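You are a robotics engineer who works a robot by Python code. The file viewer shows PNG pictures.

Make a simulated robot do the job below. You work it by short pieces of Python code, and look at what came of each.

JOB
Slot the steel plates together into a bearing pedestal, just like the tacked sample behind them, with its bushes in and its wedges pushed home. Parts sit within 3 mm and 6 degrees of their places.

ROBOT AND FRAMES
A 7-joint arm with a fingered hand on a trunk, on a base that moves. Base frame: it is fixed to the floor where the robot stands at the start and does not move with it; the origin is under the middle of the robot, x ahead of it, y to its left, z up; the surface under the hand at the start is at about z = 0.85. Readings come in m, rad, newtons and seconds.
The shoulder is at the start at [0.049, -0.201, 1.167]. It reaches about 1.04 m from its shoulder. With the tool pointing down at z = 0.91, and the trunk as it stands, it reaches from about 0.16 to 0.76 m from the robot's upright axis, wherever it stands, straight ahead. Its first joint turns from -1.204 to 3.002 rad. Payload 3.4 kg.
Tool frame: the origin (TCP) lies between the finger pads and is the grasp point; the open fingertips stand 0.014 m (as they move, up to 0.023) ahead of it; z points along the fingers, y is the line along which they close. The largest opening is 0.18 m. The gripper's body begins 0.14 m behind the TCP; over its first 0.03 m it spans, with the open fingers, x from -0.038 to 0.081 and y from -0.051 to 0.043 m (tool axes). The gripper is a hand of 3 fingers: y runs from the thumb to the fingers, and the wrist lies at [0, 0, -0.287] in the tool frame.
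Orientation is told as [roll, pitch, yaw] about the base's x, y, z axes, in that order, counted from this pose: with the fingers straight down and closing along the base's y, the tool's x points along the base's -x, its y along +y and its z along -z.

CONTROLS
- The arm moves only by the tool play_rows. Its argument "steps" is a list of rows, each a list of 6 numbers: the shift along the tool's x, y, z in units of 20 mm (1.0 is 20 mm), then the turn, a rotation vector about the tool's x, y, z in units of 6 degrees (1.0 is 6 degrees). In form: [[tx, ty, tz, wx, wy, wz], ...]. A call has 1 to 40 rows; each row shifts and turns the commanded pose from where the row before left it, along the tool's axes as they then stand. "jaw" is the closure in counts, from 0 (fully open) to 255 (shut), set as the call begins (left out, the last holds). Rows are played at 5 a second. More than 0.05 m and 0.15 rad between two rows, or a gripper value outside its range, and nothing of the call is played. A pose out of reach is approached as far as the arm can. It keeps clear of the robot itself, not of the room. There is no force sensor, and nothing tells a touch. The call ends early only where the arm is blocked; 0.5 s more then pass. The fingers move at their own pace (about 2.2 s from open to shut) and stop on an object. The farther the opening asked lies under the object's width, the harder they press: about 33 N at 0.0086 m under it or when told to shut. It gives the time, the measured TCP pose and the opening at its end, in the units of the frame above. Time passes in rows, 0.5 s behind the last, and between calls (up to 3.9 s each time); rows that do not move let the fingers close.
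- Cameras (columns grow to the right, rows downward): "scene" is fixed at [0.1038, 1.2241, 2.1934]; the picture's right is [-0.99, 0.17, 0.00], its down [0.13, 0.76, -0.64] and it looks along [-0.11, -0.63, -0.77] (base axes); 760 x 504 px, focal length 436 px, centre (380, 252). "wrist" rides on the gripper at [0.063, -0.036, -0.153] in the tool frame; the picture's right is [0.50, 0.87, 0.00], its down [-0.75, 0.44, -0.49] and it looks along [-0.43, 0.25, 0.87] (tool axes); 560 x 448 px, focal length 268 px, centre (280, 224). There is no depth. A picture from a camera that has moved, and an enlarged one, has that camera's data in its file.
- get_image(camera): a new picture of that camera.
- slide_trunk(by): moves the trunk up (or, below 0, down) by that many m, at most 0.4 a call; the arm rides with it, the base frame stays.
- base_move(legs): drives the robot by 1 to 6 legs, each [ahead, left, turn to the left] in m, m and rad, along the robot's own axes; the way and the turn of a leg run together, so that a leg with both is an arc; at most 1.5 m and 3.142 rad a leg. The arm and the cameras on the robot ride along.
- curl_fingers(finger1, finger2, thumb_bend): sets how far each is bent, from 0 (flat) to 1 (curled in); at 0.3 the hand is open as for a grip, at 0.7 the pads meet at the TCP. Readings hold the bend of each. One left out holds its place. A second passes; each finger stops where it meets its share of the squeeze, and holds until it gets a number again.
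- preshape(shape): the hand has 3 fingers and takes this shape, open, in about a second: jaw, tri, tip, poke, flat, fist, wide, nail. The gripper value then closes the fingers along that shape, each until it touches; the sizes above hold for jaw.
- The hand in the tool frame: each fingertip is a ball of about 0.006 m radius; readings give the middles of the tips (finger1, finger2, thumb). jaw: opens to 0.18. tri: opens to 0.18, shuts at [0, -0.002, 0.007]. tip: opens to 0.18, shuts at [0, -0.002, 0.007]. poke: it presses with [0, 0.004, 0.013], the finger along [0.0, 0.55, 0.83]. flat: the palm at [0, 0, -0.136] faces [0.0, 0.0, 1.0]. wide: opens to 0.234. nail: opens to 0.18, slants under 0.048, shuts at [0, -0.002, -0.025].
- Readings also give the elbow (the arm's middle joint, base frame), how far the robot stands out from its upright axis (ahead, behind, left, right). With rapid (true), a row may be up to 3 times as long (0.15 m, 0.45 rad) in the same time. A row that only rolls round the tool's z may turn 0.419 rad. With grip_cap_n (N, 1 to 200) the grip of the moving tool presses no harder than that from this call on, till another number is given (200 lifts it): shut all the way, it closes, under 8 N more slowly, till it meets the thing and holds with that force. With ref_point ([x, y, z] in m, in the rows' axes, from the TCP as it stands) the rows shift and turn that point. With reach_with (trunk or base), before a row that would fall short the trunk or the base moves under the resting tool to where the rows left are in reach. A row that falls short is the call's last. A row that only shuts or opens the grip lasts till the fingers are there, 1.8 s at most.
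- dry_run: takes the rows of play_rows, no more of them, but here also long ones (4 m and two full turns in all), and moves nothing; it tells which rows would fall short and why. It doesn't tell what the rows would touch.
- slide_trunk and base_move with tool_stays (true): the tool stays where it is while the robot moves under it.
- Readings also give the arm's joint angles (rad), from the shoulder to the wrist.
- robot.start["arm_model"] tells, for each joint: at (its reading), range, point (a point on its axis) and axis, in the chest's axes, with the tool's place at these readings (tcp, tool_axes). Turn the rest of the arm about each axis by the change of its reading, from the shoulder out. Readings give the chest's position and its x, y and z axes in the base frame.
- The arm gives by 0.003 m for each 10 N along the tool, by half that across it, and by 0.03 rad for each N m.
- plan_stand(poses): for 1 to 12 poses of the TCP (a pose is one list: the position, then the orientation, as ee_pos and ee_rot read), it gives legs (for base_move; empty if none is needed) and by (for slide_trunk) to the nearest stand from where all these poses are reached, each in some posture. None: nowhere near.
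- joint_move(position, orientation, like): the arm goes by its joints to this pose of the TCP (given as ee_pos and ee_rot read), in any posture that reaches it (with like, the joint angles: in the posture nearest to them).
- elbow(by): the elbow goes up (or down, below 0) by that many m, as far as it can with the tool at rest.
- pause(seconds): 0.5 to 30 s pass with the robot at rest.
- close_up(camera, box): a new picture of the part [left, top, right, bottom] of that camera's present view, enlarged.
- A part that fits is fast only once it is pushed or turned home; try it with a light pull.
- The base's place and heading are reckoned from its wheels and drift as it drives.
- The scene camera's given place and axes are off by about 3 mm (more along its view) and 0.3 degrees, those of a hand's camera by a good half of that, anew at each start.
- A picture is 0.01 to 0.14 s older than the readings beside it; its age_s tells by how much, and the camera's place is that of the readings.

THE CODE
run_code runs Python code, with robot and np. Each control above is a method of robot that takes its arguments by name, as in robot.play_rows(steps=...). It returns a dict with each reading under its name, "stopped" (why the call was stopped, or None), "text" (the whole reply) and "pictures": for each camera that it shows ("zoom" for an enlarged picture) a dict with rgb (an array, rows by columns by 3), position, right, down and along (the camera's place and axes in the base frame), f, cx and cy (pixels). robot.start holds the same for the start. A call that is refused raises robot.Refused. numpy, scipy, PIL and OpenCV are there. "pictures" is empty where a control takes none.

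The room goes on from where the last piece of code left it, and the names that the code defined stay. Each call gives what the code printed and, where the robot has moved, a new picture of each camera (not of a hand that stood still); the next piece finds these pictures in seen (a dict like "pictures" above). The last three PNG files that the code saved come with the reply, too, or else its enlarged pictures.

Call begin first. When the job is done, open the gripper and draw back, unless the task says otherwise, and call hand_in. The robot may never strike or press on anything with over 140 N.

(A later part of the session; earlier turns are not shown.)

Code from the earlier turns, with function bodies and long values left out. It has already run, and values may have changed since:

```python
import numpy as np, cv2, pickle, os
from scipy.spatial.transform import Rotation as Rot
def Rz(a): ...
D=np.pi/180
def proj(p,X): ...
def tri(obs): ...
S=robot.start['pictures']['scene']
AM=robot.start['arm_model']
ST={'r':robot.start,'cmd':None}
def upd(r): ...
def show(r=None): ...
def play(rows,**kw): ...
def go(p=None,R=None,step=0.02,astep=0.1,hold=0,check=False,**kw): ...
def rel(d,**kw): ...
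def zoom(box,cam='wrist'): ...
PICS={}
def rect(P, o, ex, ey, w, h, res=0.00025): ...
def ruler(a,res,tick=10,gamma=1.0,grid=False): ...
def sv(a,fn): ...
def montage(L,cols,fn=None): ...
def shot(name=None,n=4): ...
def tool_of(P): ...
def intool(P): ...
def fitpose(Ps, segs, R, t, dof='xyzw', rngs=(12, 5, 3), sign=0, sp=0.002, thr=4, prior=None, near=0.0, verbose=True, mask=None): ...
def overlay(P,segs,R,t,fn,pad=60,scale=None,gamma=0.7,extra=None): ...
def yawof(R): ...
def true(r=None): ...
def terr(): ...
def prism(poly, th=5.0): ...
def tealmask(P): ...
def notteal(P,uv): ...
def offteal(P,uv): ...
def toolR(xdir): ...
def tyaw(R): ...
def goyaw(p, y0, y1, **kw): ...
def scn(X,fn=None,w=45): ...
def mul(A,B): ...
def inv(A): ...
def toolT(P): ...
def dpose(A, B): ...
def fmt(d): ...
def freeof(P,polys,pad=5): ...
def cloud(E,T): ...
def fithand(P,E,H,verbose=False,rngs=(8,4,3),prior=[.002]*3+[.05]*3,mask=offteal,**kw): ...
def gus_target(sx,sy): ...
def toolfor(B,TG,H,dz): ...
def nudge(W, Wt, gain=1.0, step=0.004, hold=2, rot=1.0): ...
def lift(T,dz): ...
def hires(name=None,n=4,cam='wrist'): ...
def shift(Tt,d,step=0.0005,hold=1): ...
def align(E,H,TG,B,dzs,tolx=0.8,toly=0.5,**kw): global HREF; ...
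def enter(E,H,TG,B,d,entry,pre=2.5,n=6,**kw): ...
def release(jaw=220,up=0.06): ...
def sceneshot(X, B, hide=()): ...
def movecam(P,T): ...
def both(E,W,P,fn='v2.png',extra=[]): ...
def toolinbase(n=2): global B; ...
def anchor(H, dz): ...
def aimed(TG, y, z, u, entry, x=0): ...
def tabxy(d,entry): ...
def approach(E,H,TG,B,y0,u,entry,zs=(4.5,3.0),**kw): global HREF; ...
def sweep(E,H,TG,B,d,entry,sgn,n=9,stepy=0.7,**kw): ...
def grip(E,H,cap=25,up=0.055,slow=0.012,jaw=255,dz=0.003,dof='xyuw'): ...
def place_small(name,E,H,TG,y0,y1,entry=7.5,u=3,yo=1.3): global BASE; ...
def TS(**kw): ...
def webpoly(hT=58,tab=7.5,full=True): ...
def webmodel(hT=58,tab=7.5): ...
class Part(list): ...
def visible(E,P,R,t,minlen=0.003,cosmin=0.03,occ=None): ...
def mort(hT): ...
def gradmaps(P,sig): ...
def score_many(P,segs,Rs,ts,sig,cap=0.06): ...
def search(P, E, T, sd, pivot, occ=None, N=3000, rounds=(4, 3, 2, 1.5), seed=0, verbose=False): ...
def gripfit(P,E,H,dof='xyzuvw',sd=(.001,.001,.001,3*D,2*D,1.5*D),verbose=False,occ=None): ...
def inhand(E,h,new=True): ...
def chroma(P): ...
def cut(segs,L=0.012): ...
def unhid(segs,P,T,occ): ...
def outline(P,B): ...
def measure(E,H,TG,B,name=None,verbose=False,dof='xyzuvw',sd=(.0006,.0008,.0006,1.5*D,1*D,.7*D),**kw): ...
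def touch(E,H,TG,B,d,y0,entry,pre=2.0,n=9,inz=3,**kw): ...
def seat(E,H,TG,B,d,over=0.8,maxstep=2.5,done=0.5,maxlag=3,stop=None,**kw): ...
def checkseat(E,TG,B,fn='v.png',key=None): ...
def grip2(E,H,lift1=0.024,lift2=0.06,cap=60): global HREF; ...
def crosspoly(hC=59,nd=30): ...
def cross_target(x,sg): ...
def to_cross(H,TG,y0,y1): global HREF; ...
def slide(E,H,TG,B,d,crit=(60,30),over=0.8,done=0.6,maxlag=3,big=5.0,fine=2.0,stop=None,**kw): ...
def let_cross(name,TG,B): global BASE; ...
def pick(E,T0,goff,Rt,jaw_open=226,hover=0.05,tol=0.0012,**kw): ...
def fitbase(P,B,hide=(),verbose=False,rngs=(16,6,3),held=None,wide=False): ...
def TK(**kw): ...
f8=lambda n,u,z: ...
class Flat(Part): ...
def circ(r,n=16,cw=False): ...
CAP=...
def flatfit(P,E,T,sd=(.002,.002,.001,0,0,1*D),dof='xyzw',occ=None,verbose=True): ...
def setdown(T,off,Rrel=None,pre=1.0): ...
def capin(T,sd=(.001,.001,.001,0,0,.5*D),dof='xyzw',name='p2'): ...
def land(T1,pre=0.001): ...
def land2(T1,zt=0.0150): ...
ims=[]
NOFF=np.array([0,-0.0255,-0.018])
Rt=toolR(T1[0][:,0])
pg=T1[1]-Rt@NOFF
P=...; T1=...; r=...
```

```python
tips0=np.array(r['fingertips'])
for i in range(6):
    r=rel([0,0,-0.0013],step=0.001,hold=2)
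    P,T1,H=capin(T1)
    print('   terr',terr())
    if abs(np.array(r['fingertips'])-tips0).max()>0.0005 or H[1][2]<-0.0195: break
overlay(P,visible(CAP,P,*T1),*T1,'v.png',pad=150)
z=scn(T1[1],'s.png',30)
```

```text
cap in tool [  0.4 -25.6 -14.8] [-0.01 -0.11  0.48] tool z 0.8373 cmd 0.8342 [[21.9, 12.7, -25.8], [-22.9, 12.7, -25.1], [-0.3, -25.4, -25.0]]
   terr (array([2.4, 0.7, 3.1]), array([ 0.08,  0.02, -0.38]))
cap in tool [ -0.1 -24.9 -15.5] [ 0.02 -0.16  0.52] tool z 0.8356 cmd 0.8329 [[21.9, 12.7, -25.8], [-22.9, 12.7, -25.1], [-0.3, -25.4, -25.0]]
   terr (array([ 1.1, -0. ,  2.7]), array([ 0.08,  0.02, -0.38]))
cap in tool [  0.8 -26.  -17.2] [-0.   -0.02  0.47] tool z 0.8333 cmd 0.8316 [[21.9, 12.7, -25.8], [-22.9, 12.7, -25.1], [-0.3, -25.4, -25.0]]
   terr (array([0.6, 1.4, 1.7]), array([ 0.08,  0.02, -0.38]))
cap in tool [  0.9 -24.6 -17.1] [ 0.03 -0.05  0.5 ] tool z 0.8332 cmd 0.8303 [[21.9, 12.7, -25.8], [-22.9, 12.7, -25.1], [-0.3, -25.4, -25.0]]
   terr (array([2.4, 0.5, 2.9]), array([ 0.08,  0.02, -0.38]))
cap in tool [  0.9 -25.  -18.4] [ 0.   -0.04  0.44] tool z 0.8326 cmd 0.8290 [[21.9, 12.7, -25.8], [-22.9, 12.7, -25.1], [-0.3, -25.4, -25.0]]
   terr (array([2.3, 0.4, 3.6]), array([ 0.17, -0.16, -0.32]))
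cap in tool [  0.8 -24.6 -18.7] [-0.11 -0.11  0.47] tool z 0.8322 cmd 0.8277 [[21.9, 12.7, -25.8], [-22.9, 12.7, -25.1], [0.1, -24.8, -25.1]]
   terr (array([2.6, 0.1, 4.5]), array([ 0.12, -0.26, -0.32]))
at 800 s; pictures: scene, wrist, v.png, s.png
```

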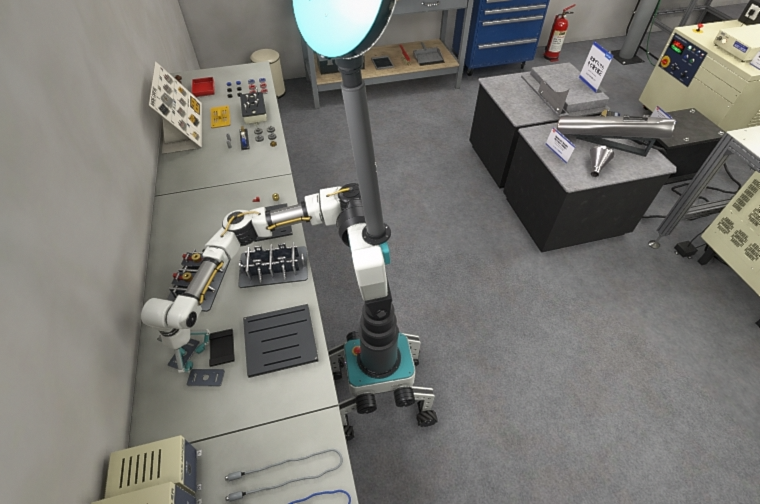

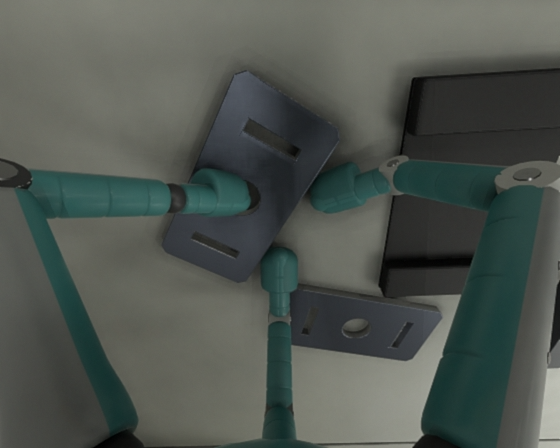

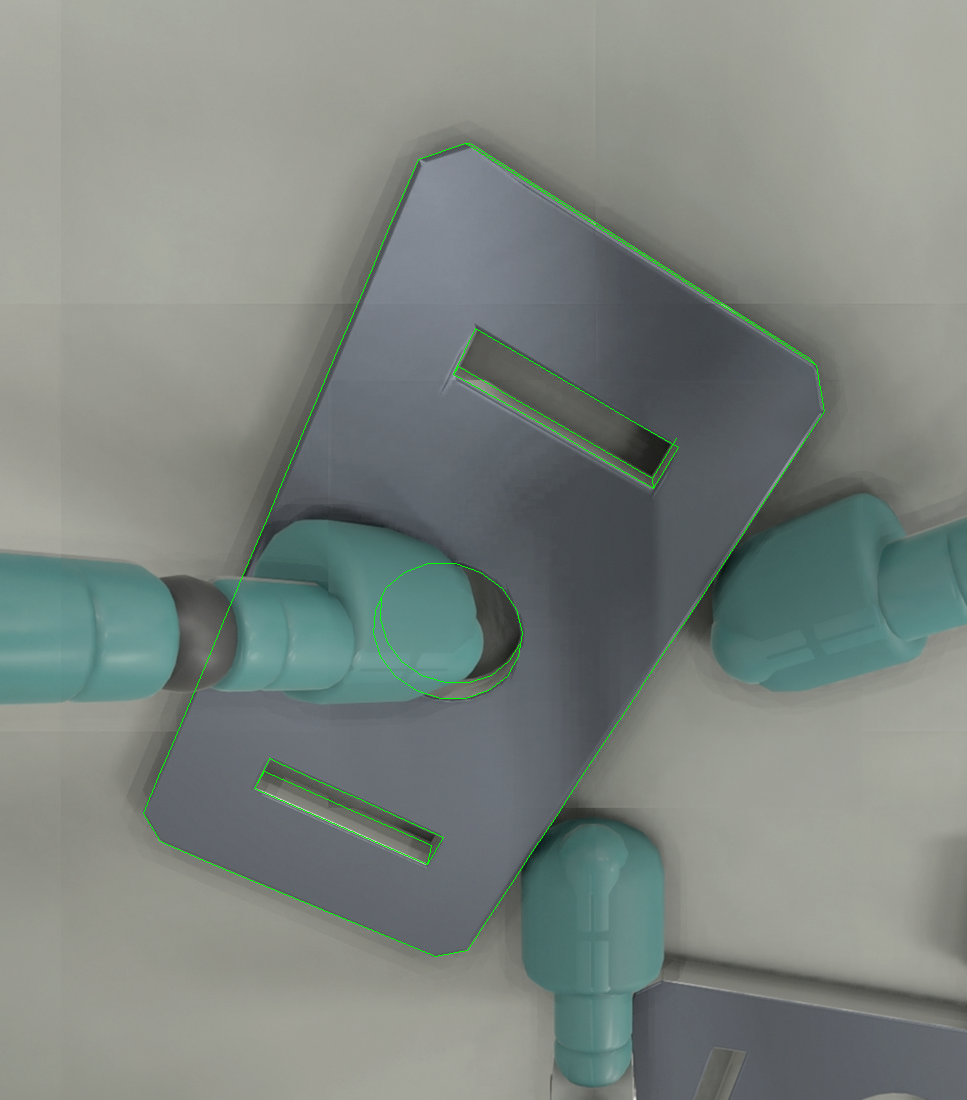

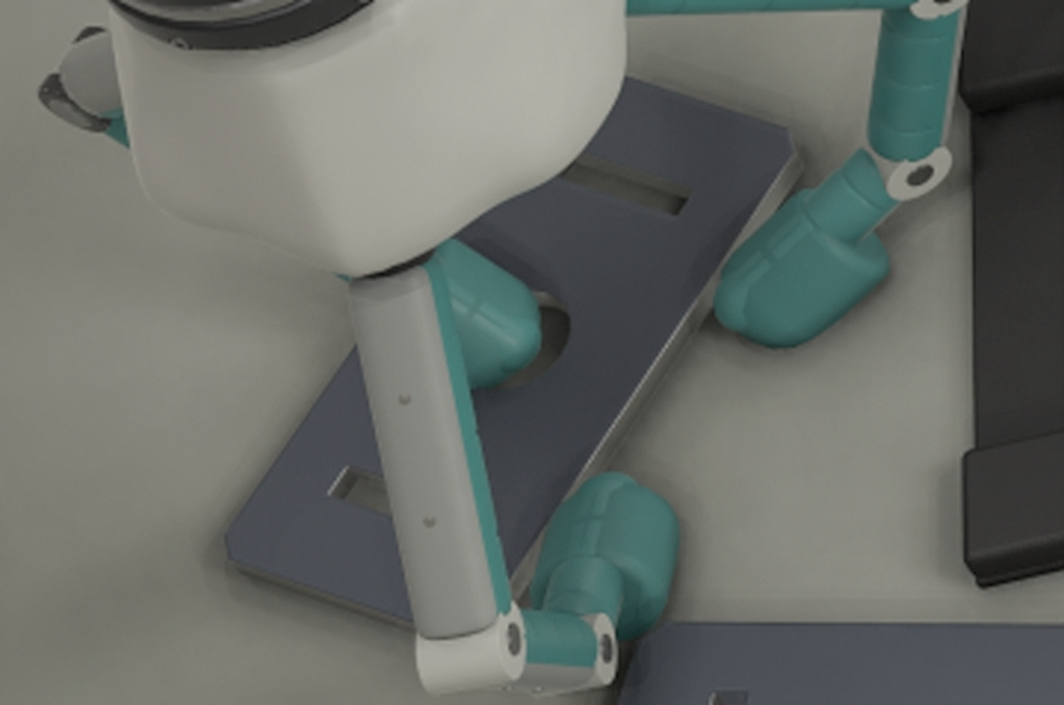

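```python
r=play([[0]*6]*8,jaw=255,grip_cap_n=5)
print(r['grip_width'])
P,T1,H=capin(T1,sd=(.002,.002,.001,1*D,1*D,1*D),dof='xyzuvw')
r=play([[0]*6]*6)
P,T1,H=capin(T1,sd=(.002,.002,.001,1*D,1*D,1*D),dof='xyzuvw')
overlay(P,visible(CAP,P,*T1),*T1,'v.png',pad=150)
z=scn(T1[1],'s.png',30)
```

```text
0.0198
cap in tool [  0.8 -25.8 -18.1] [-0.11  0.57  0.61] tool z 0.8326 cmd 0.8277 [[11.8, 6.9, -27.1], [-5.7, 7.2, -24.7], [-0.4, -20.1, -25.4]]
cap in tool [  1.3 -25.9 -18.6] [-0.08  0.86  0.66] tool z 0.8325 cmd 0.8277 [[11.8, 6.9, -27.1], [-5.7, 7.2, -24.7], [-0.4, -20.1, -25.4]]
at 804 s; pictures: scene, wrist, v.png, s.png
```

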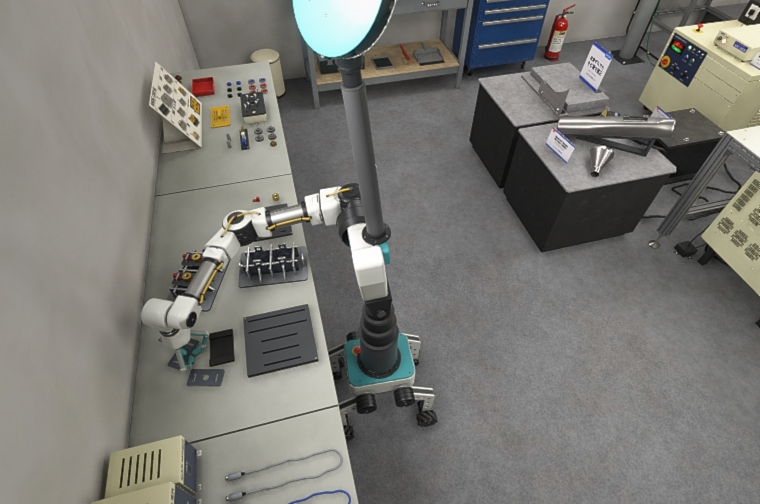

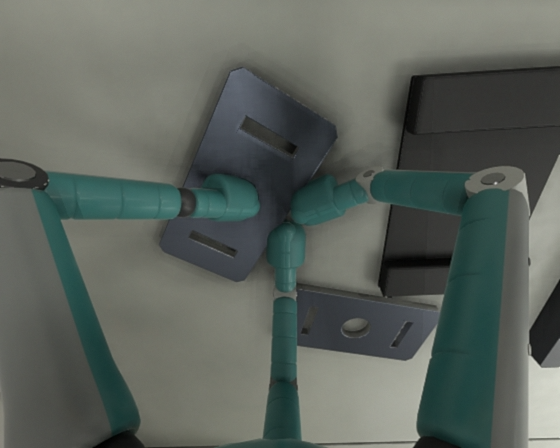

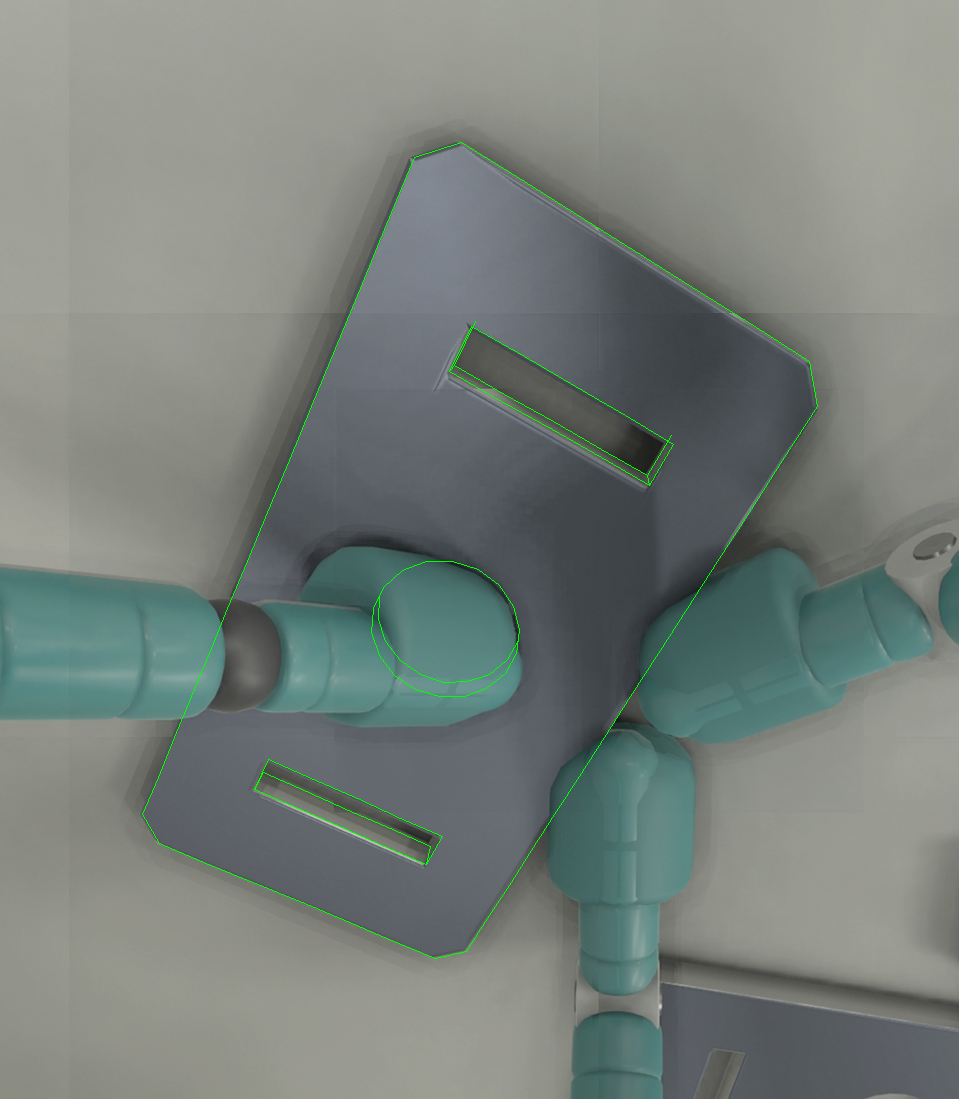

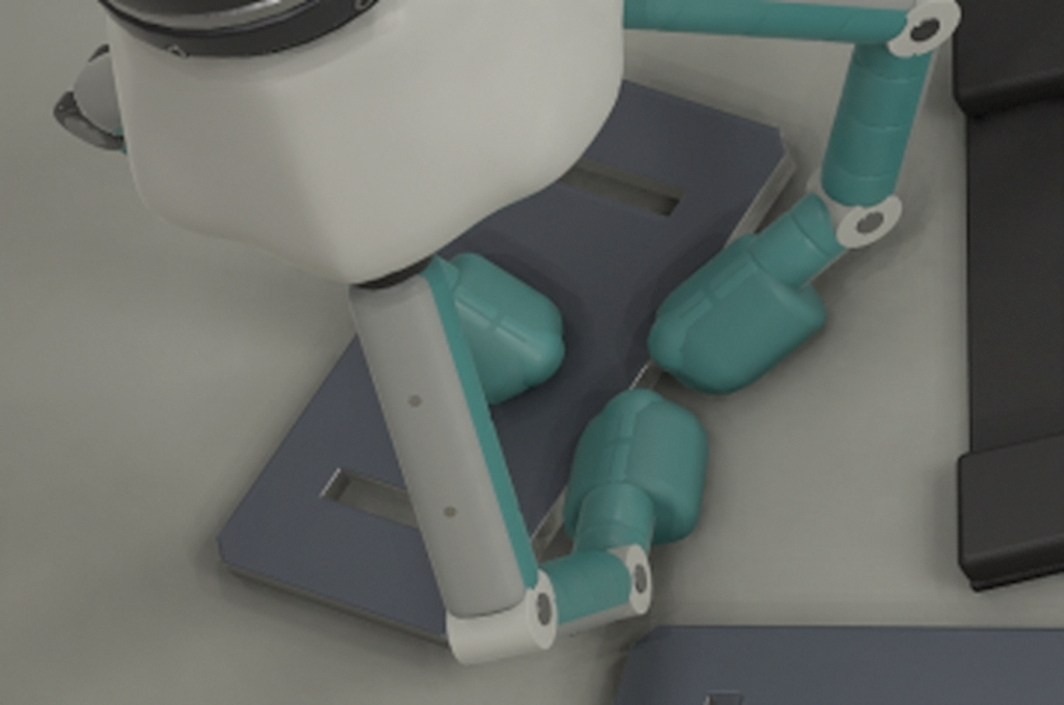

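```python
r=rel([0,0,0.006],step=0.003,hold=2)
P,T1,H=capin(T1,sd=(.002,.002,.002,2*D,2*D,1*D),dof='xyzuvw'); print(T1[1])
r=rel([0,0,0.004],step=0.002,hold=2)
P,T1,H=capin(T1,sd=(.002,.002,.002,2*D,2*D,1*D),dof='xyzuvw'); print(T1[1])
overlay(P,visible(CAP,P,*T1),*T1,'v.png',pad=150)
z=scn(T1[1],'s.png',30)
```

```text
cap in tool [  1.  -27.6 -14.3] [-0.68  0.91  0.99] tool z 0.8372 cmd 0.8337 [[10.5, 6.0, -27.3], [-2.5, 5.1, -25.1], [0.1, -19.4, -26.3]]
[0.6354 0.441  0.8502]
cap in tool [  1.2 -27.5 -12.6] [-4.82  0.63  1.  ] tool z 0.8405 cmd 0.8377 [[9.3, 6.7, -26.4], [-2.9, 4.5, -25.9], [0.2, -19.2, -25.1]]
[0.6366 0.4418 0.8526]
at 806 s; pictures: scene, wrist, v.png, s.png
```

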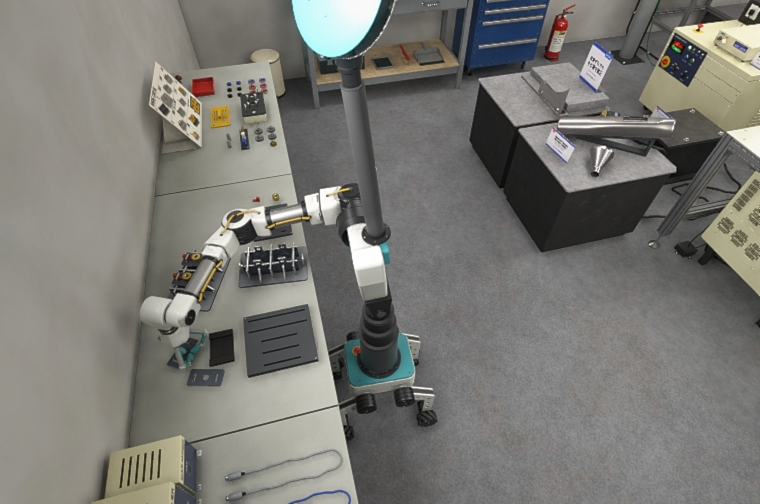

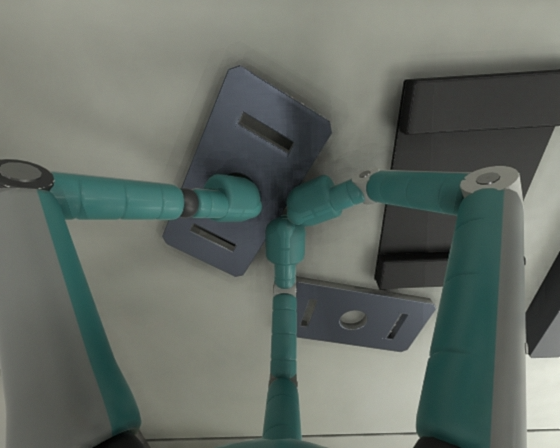

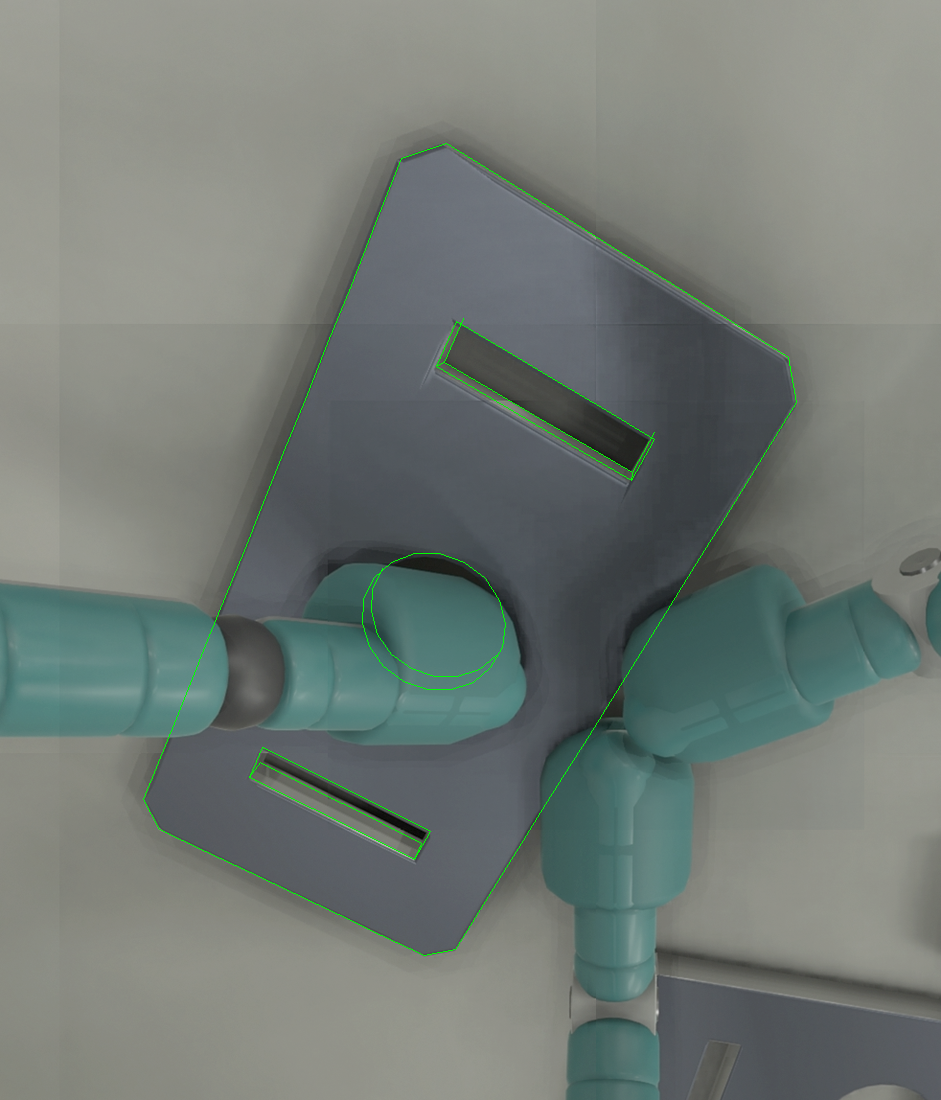

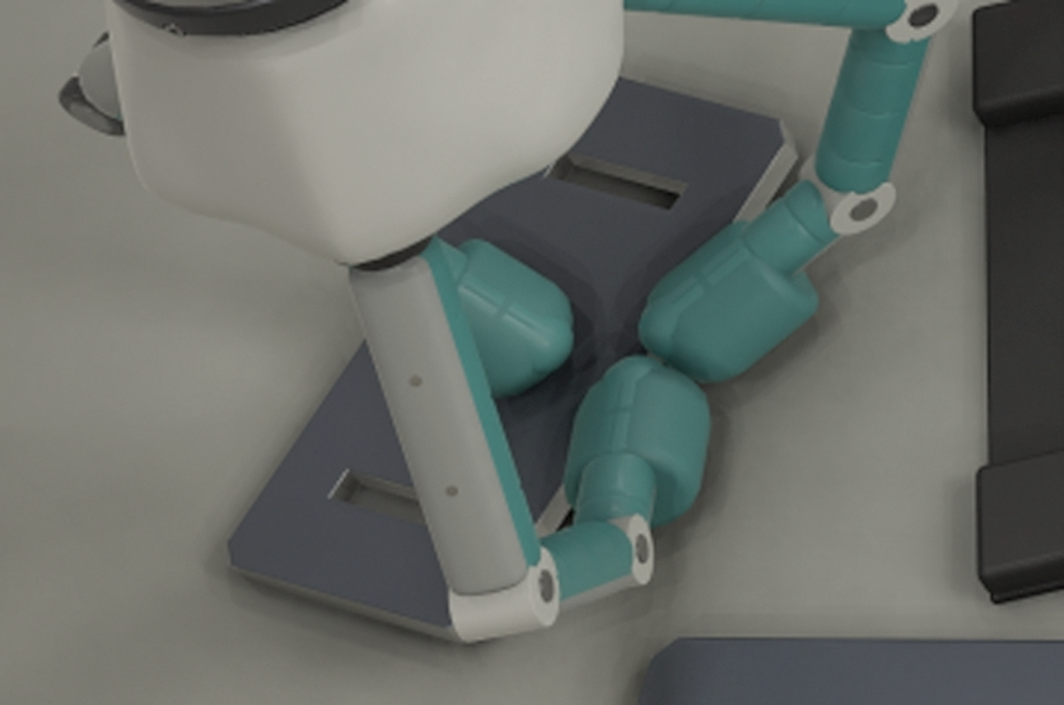

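```python
r=rel([0,0,-0.006],step=0.002,hold=1)
r=play([[0]*6]*3,jaw=205)
P,T1,H=capin((Rz(yawof(T1[0])*D),np.array([*T1[1][:2],0.8502])),sd=(.002,.002,.001,0,0,1*D))
NOFF=np.array([0.0015,-0.0268,-0.0187])
e=H[1]-NOFF
r=rel(toolT(P)[0]@np.array([e[0]*.6,e[1]*.6,0.003]),step=0.001,hold=2)
tips0=np.array(r['fingertips'])
for i in range(4):
    P,T1,H=capin(T1); print(terr())
    if H[1][2]<-0.0184 or terr()[0][2]>4.5: break
    r=rel([0,0,-0.001],step=0.001,hold=2)
r=play([[0]*6]*6,jaw=255,grip_cap_n=5)
P,T1,H=capin(T1,sd=(.002,.002,.001,1*D,1*D,1*D),dof='xyzuvw')
overlay(P,visible(CAP,P,*T1),*T1,'v.png',pad=150)
```

```text
cap in tool [  0.4 -27.1 -15. ] [-0.01 -0.03  0.94] tool z 0.8348 cmd 0.8317 [[21.8, 12.3, -24.8], [-21.0, 11.8, -24.4], [0.0, -23.9, -25.0]]
cap in tool [  1.9 -26.9 -18.5] [-0.   -0.05  1.11] tool z 0.8331 cmd 0.8287 [[21.8, 12.3, -24.8], [-21.0, 11.8, -24.4], [0.0, -23.9, -25.0]]
(array([1.7, 0.6, 4.4]), array([-0.  , -0.  , -0.38]))
cap in tool [  2.6 -27.9 -17.3] [-0.17  1.04  1.1 ] tool z 0.8326 cmd 0.8287 [[9.1, 5.8, -26.9], [-4.0, 5.4, -25.9], [-0.2, -22.2, -25.8]]
at 812 s; pictures: scene, wrist, v.png
```

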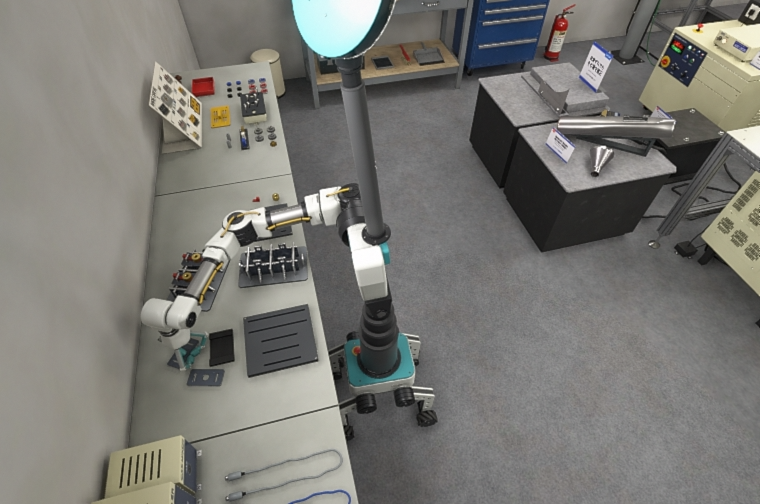

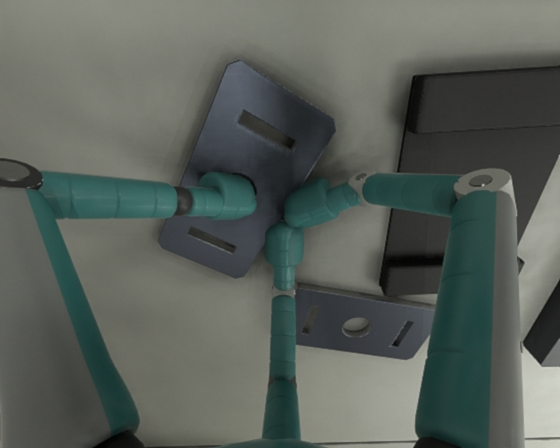

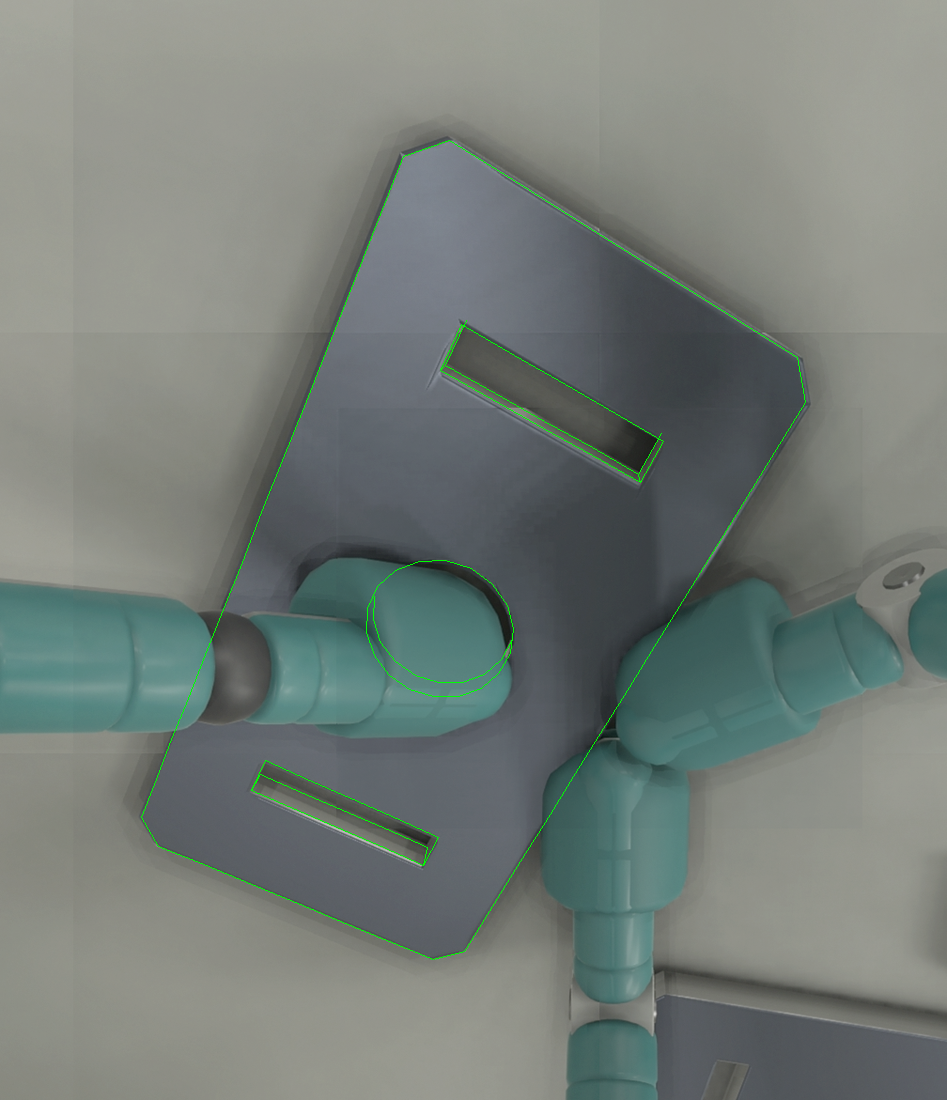

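```python
r=rel([0,0,-0.0012],step=0.001,hold=1)
r=play([[0]*6]*4,jaw=255,grip_cap_n=11)
P,T1,H=capin(T1,sd=(.002,.002,.001,1*D,1*D,1*D),dof='xyzuvw')
r=play([[0]*6]*4,jaw=255,grip_cap_n=18)
P,T1,H=capin(T1,sd=(.002,.002,.001,1*D,1*D,1*D),dof='xyzuvw')
r=rel([0,0,0.007],step=0.002,hold=2)
P,T1,H=capin(T1,sd=(.002,.002,.002,2*D,2*D,1*D),dof='xyzuvw'); print(T1[1])
r=rel([0,0,0.004],step=0.002,hold=2)
P,T1,H=capin(T1,sd=(.002,.002,.002,2*D,2*D,1*D),dof='xyzuvw'); print(T1[1])
overlay(P,visible(CAP,P,*T1),*T1,'v.png',pad=150)
z=scn(T1[1],'s.png',30)
```

```text
cap in tool [  2.3 -28.4 -17.4] [-0.32  0.84  1.1 ] tool z 0.8325 cmd 0.8275 [[7.0, 5.0, -26.1], [-2.2, 5.2, -25.5], [-0.1, -18.9, -28.7]]
cap in tool [  2.  -28.4 -17. ] [-0.27  0.86  1.13] tool z 0.8326 cmd 0.8275 [[7.0, 5.0, -26.1], [-2.0, 5.3, -26.2], [-0.1, -18.9, -28.7]]
cap in tool [  2.6 -28.6 -16. ] [-4.57  0.68  1.22] tool z 0.8369 cmd 0.8345 [[6.4, 3.8, -26.8], [-1.7, 3.4, -25.6], [0.3, -18.9, -26.7]]
[0.6383 0.4411 0.8522]
cap in tool [  2.6 -29.  -15.4] [-7.93 -0.4   1.59] tool z 0.8409 cmd 0.8385 [[6.4, 3.8, -26.8], [-1.7, 3.4, -25.6], [-0.6, -19.9, -24.8]]
[0.6378 0.4417 0.8558]
at 817 s; pictures: scene, wrist, v.png, s.png
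```

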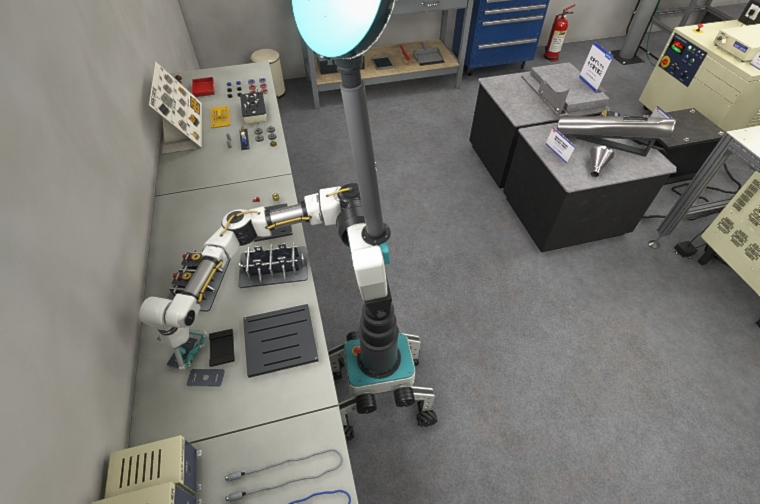

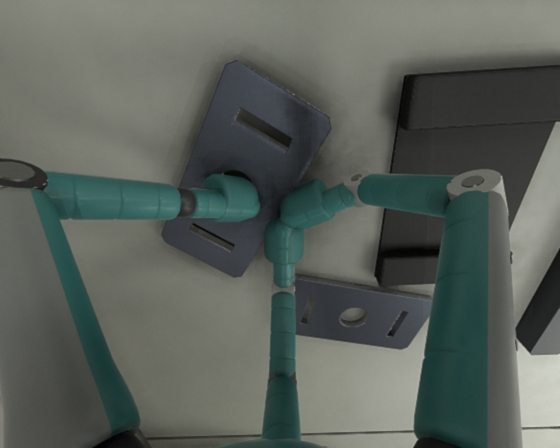

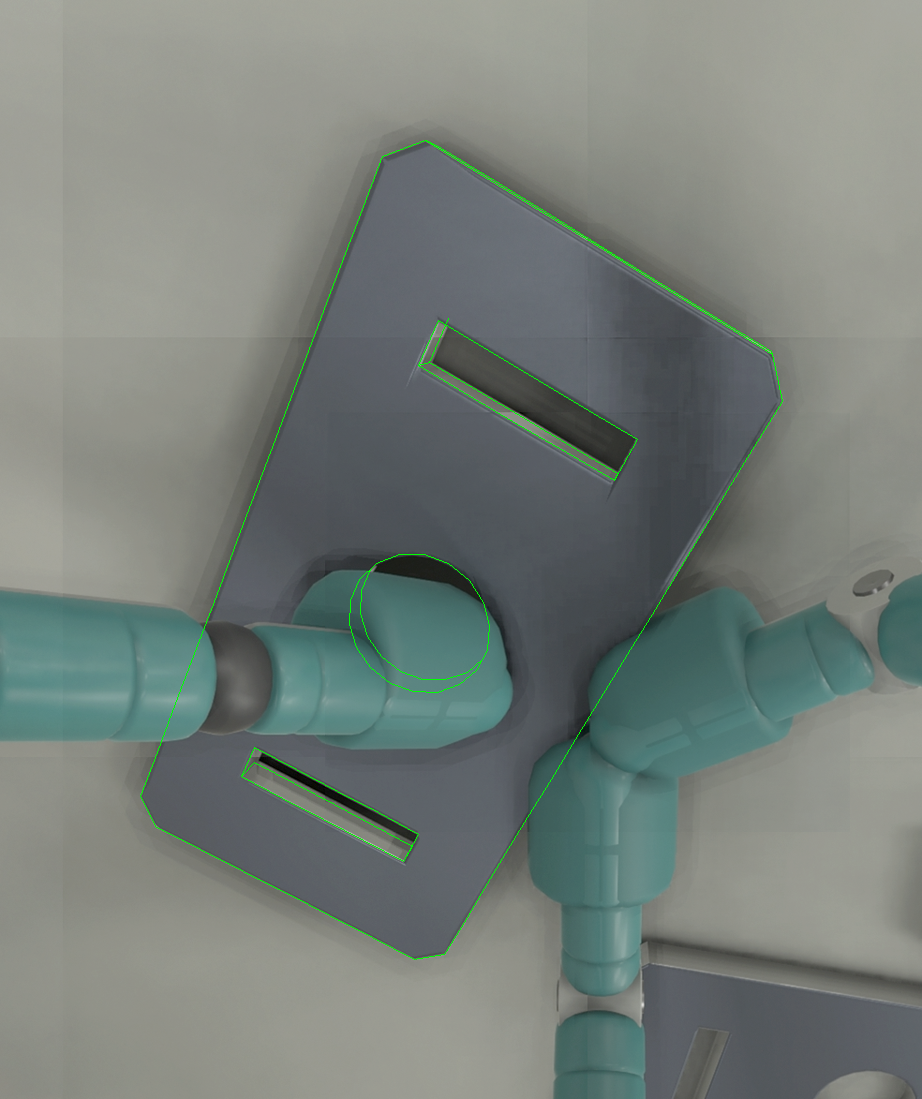

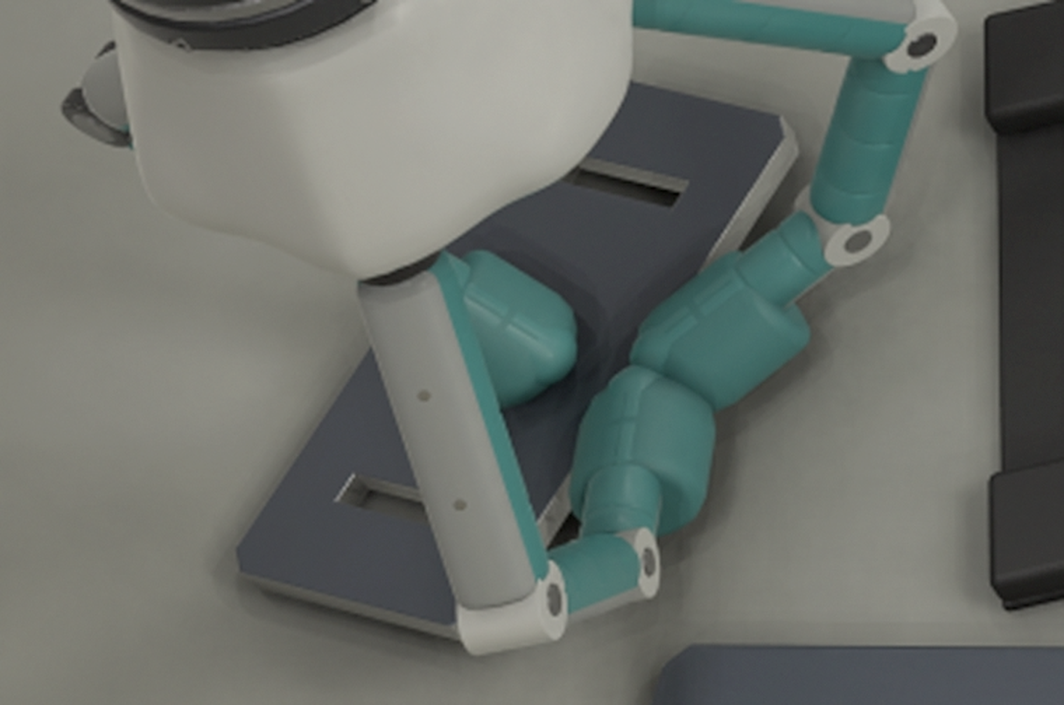

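```python
def held(H,name='p3',sd=(.001,.001,.001,2*D,2*D,1*D)):
    P=shot(name); T=intool(P); piv=H[0].T@(np.array([0,-0.008,-0.02])-H[1])
    h=search(T,CAP,H,sd,[0,0,0]); h=fitpose(T,visible(CAP,T,*h),*h,'xyzuvw',rngs=(5,3),mask=offteal,prior=[.002,.002,.001,.03,.03,.03],verbose=False)
    W=mul(toolT(P),h)
    print('held',np.round(h[1]*1000,1),np.round(Rot.from_matrix(np.diag([1,-1,-1])@h[0]).as_rotvec()/D,2),'at',W[1],np.round(np.array(ST['r']['fingertips'])*1000,1).tolist()); return P,W,h
r=rel([0,0,0.006],step=0.002,hold=2)
P,T1,H=held(H)
r=rel([0,0,0.006],step=0.002,hold=2)
P,T1,H=held(H)
overlay(P,visible(CAP,P,*T1),*T1,'v.png',pad=150)
a=rect(PICS['k0'],[0.505,0.445,0.858],[0,-1,0],[-1,0,0],0.2,0.14,0.0002); sv(ruler(a,0.0002,gamma=0.6),'r.png')
z=scn([0.55,0.45,0.858],'s.png',45)
```

```text
held [  2.7 -28.8 -14.8] [-7.18  0.36  1.52] at [0.637  0.4406 0.8613] [[6.4, 3.8, -26.8], [-1.7, 3.4, -25.6], [-0.6, -19.9, -24.8]]
held [  2.6 -28.4 -16.6] [-0.78  0.49  1.28] at [0.6372 0.4403 0.87  ] [[6.8, 4.9, -26.2], [-1.6, 5.3, -24.7], [0.2, -18.7, -26.7]]
at 819 s; pictures: scene, wrist, v.png, r.png, s.png
```

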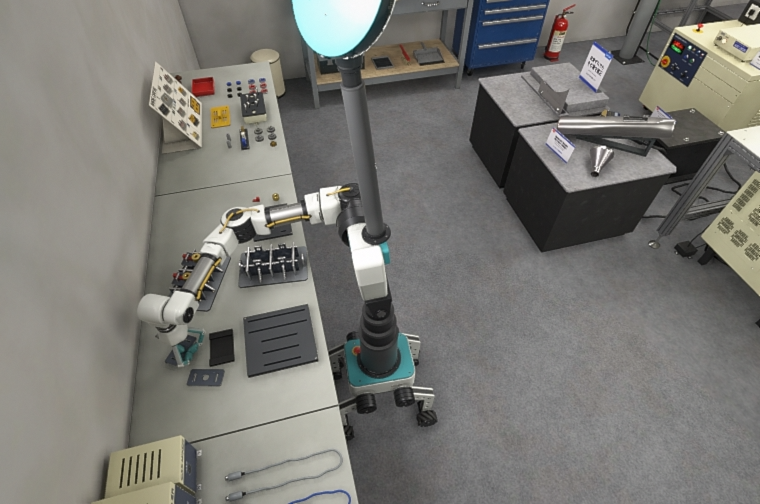

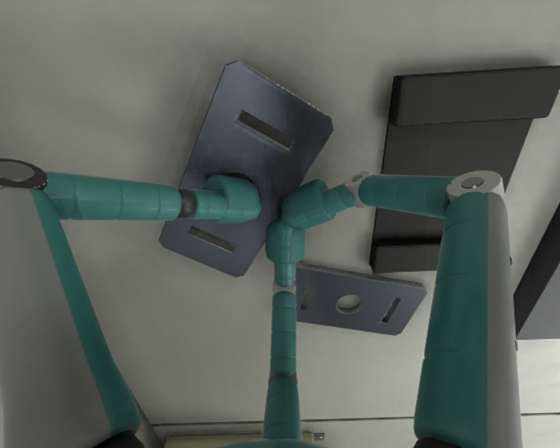

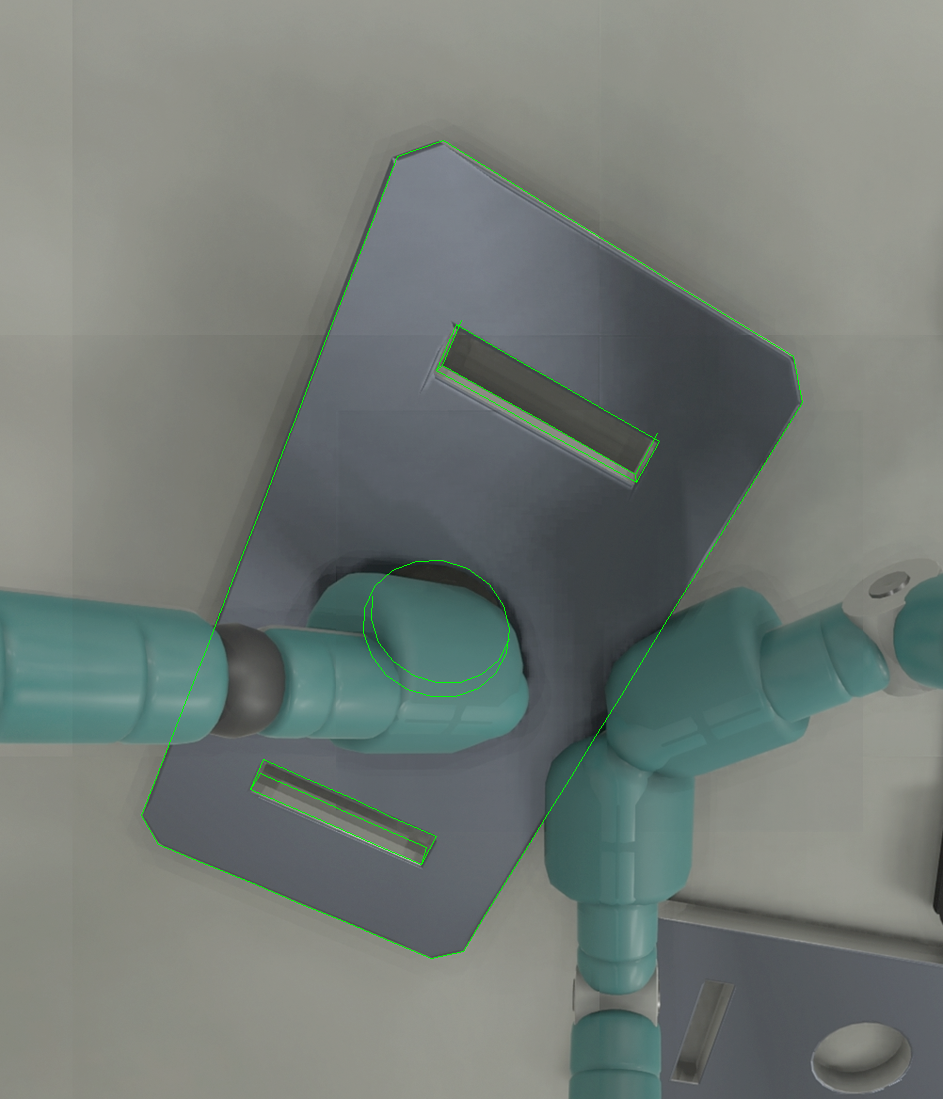

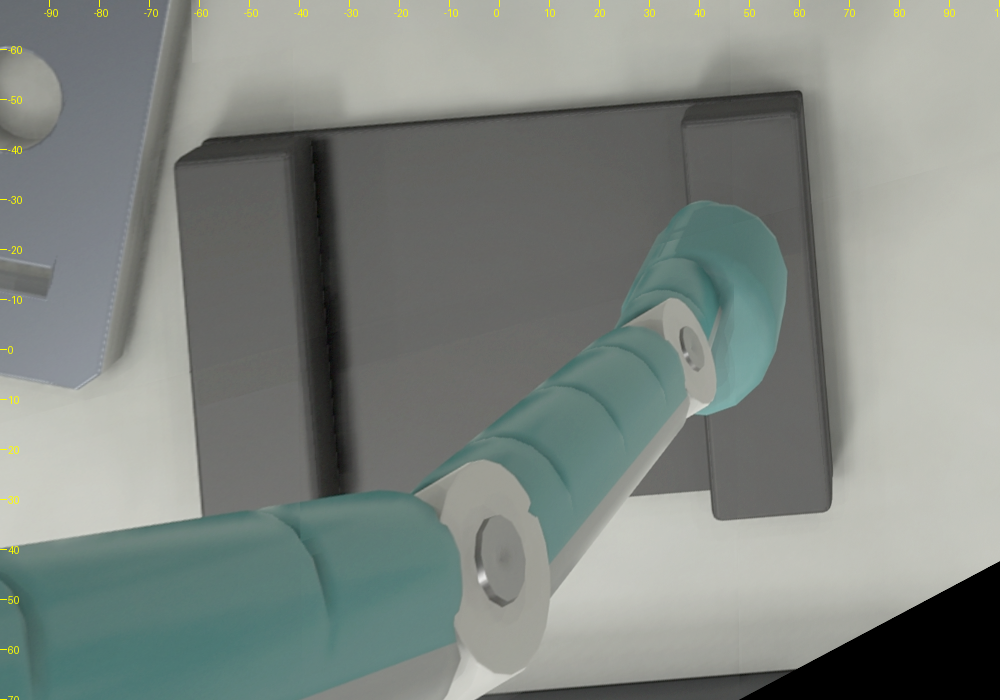

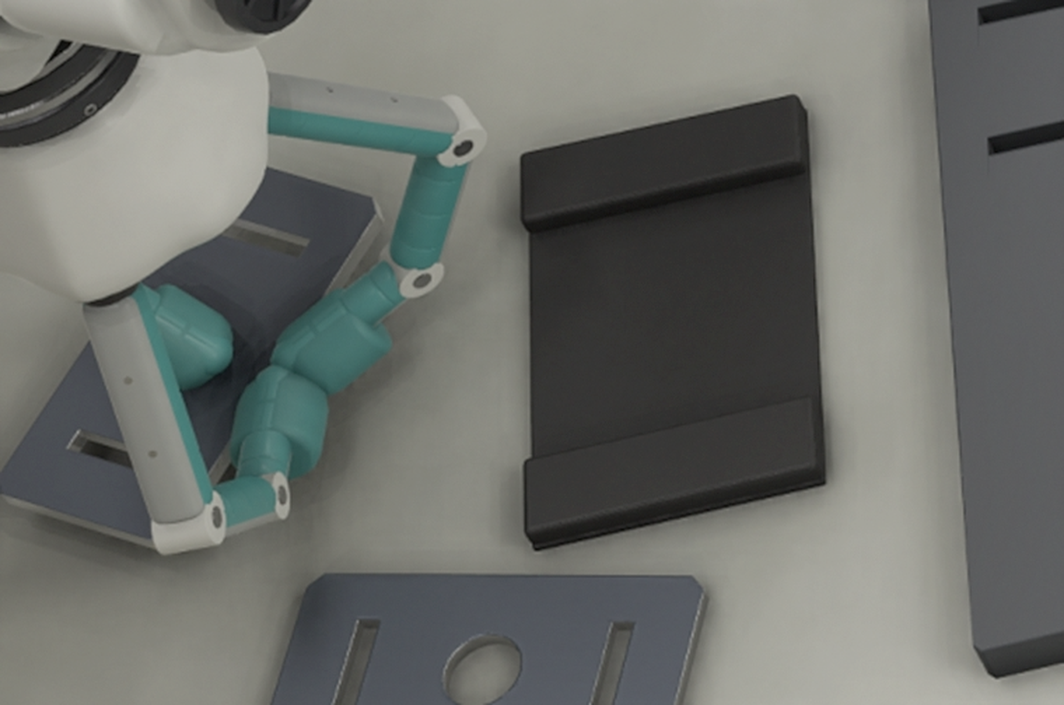

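```python
K0=PICS['k0']
def rp(c,rw): return proj(K0,np.array([0.505-rw/1000,0.445-c/1000,0.858]))
pairs=[((60,-47.5),(521,155)),((66.3,32.3),(797,95)),((43,34.2),(803,165)),((36.5,-45.8),(524,222)),((-42,-39.5),(525,460)),((-65,-37.5),(528,535))]
RX=[]
for a,b in pairs:
    X,e=tri([(K0,rp(*a)),(z,np.array(b)/1.4)]); RX.append(X); print(X,e)
print(ST['cmd'][0],true()[0],tyaw(ST['cmd'][1]))
```

```text
[0.5554 0.3859 0.8626] [1.56, 1.56]
[0.4774 0.3796 0.8629] [1.19, 1.19]
[0.4748 0.4026 0.8616] [1.46, 1.46]
[0.5532 0.4086 0.862 ] [1.12, 1.12]
[0.5471 0.4853 0.8621] [1.08, 1.08]
[0.5448 0.5082 0.8614] [1.01, 1.01]
[0.6111 0.4569 0.8505] [0.6139 0.4567 0.8542] 61.74009307908519
at 819 s; pictures: none, as the robot has not moved
```

```python
REST=(Rz(-85*D),np.array([0.5111,0.4439,0.8618]))
print(AM['range'][6],ST['r']['joint angles'])
ST['TT']=toolT(P)
def carry(W,Wt,step=0.01,astep=0.06,hold=2,level=False,**kw):
    Rt,pt=ST['TT']; dR=Wt[0]@W[0].T if level else Rz((yawof(Wt[0])-yawof(W[0]))*D)
    pn=Wt[1]+dR@(pt-W[1]); pc,Rc=ST['cmd']
    return go(pc+(pn-pt),dR@Rc,step=step,astep=astep,hold=hold,check=True,**kw)
r=carry(T1,lift(REST,0.011),step=0.008,astep=0.04); show()
P,T1,H=held(H)
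print(fmt(dpose(T1,REST)))
overlay(P,visible(CAP,P,*T1),*T1,'v.png',pad=150)
z=scn([0.51,0.45,0.858],'s.png',35)
```

```text
[-3.00197, 3.00197] [1.597, 0.051, -1.536, 1.244, 1.494, -1.578, -1.449]
t 823.1 pos [0.4808 0.4458 0.856 ] rpy° [ 0.17  0.   93.79] w 0.0161 q [ 1.58  0.24 -1.54  1.82  1.49 -1.6  -1.63]  
held [  2.7 -28.1 -16.9] [-0.86  0.63  1.46] at [0.5089 0.4441 0.8726] [[6.8, 4.9, -26.2], [-1.7, 5.1, -26.0], [-0.2, -19.4, -28.2]]
mm [-0.37 -2.15 10.79] deg [-1.06  0.63  0.28]
at 823 s; pictures: scene, wrist, v.png, s.png
```

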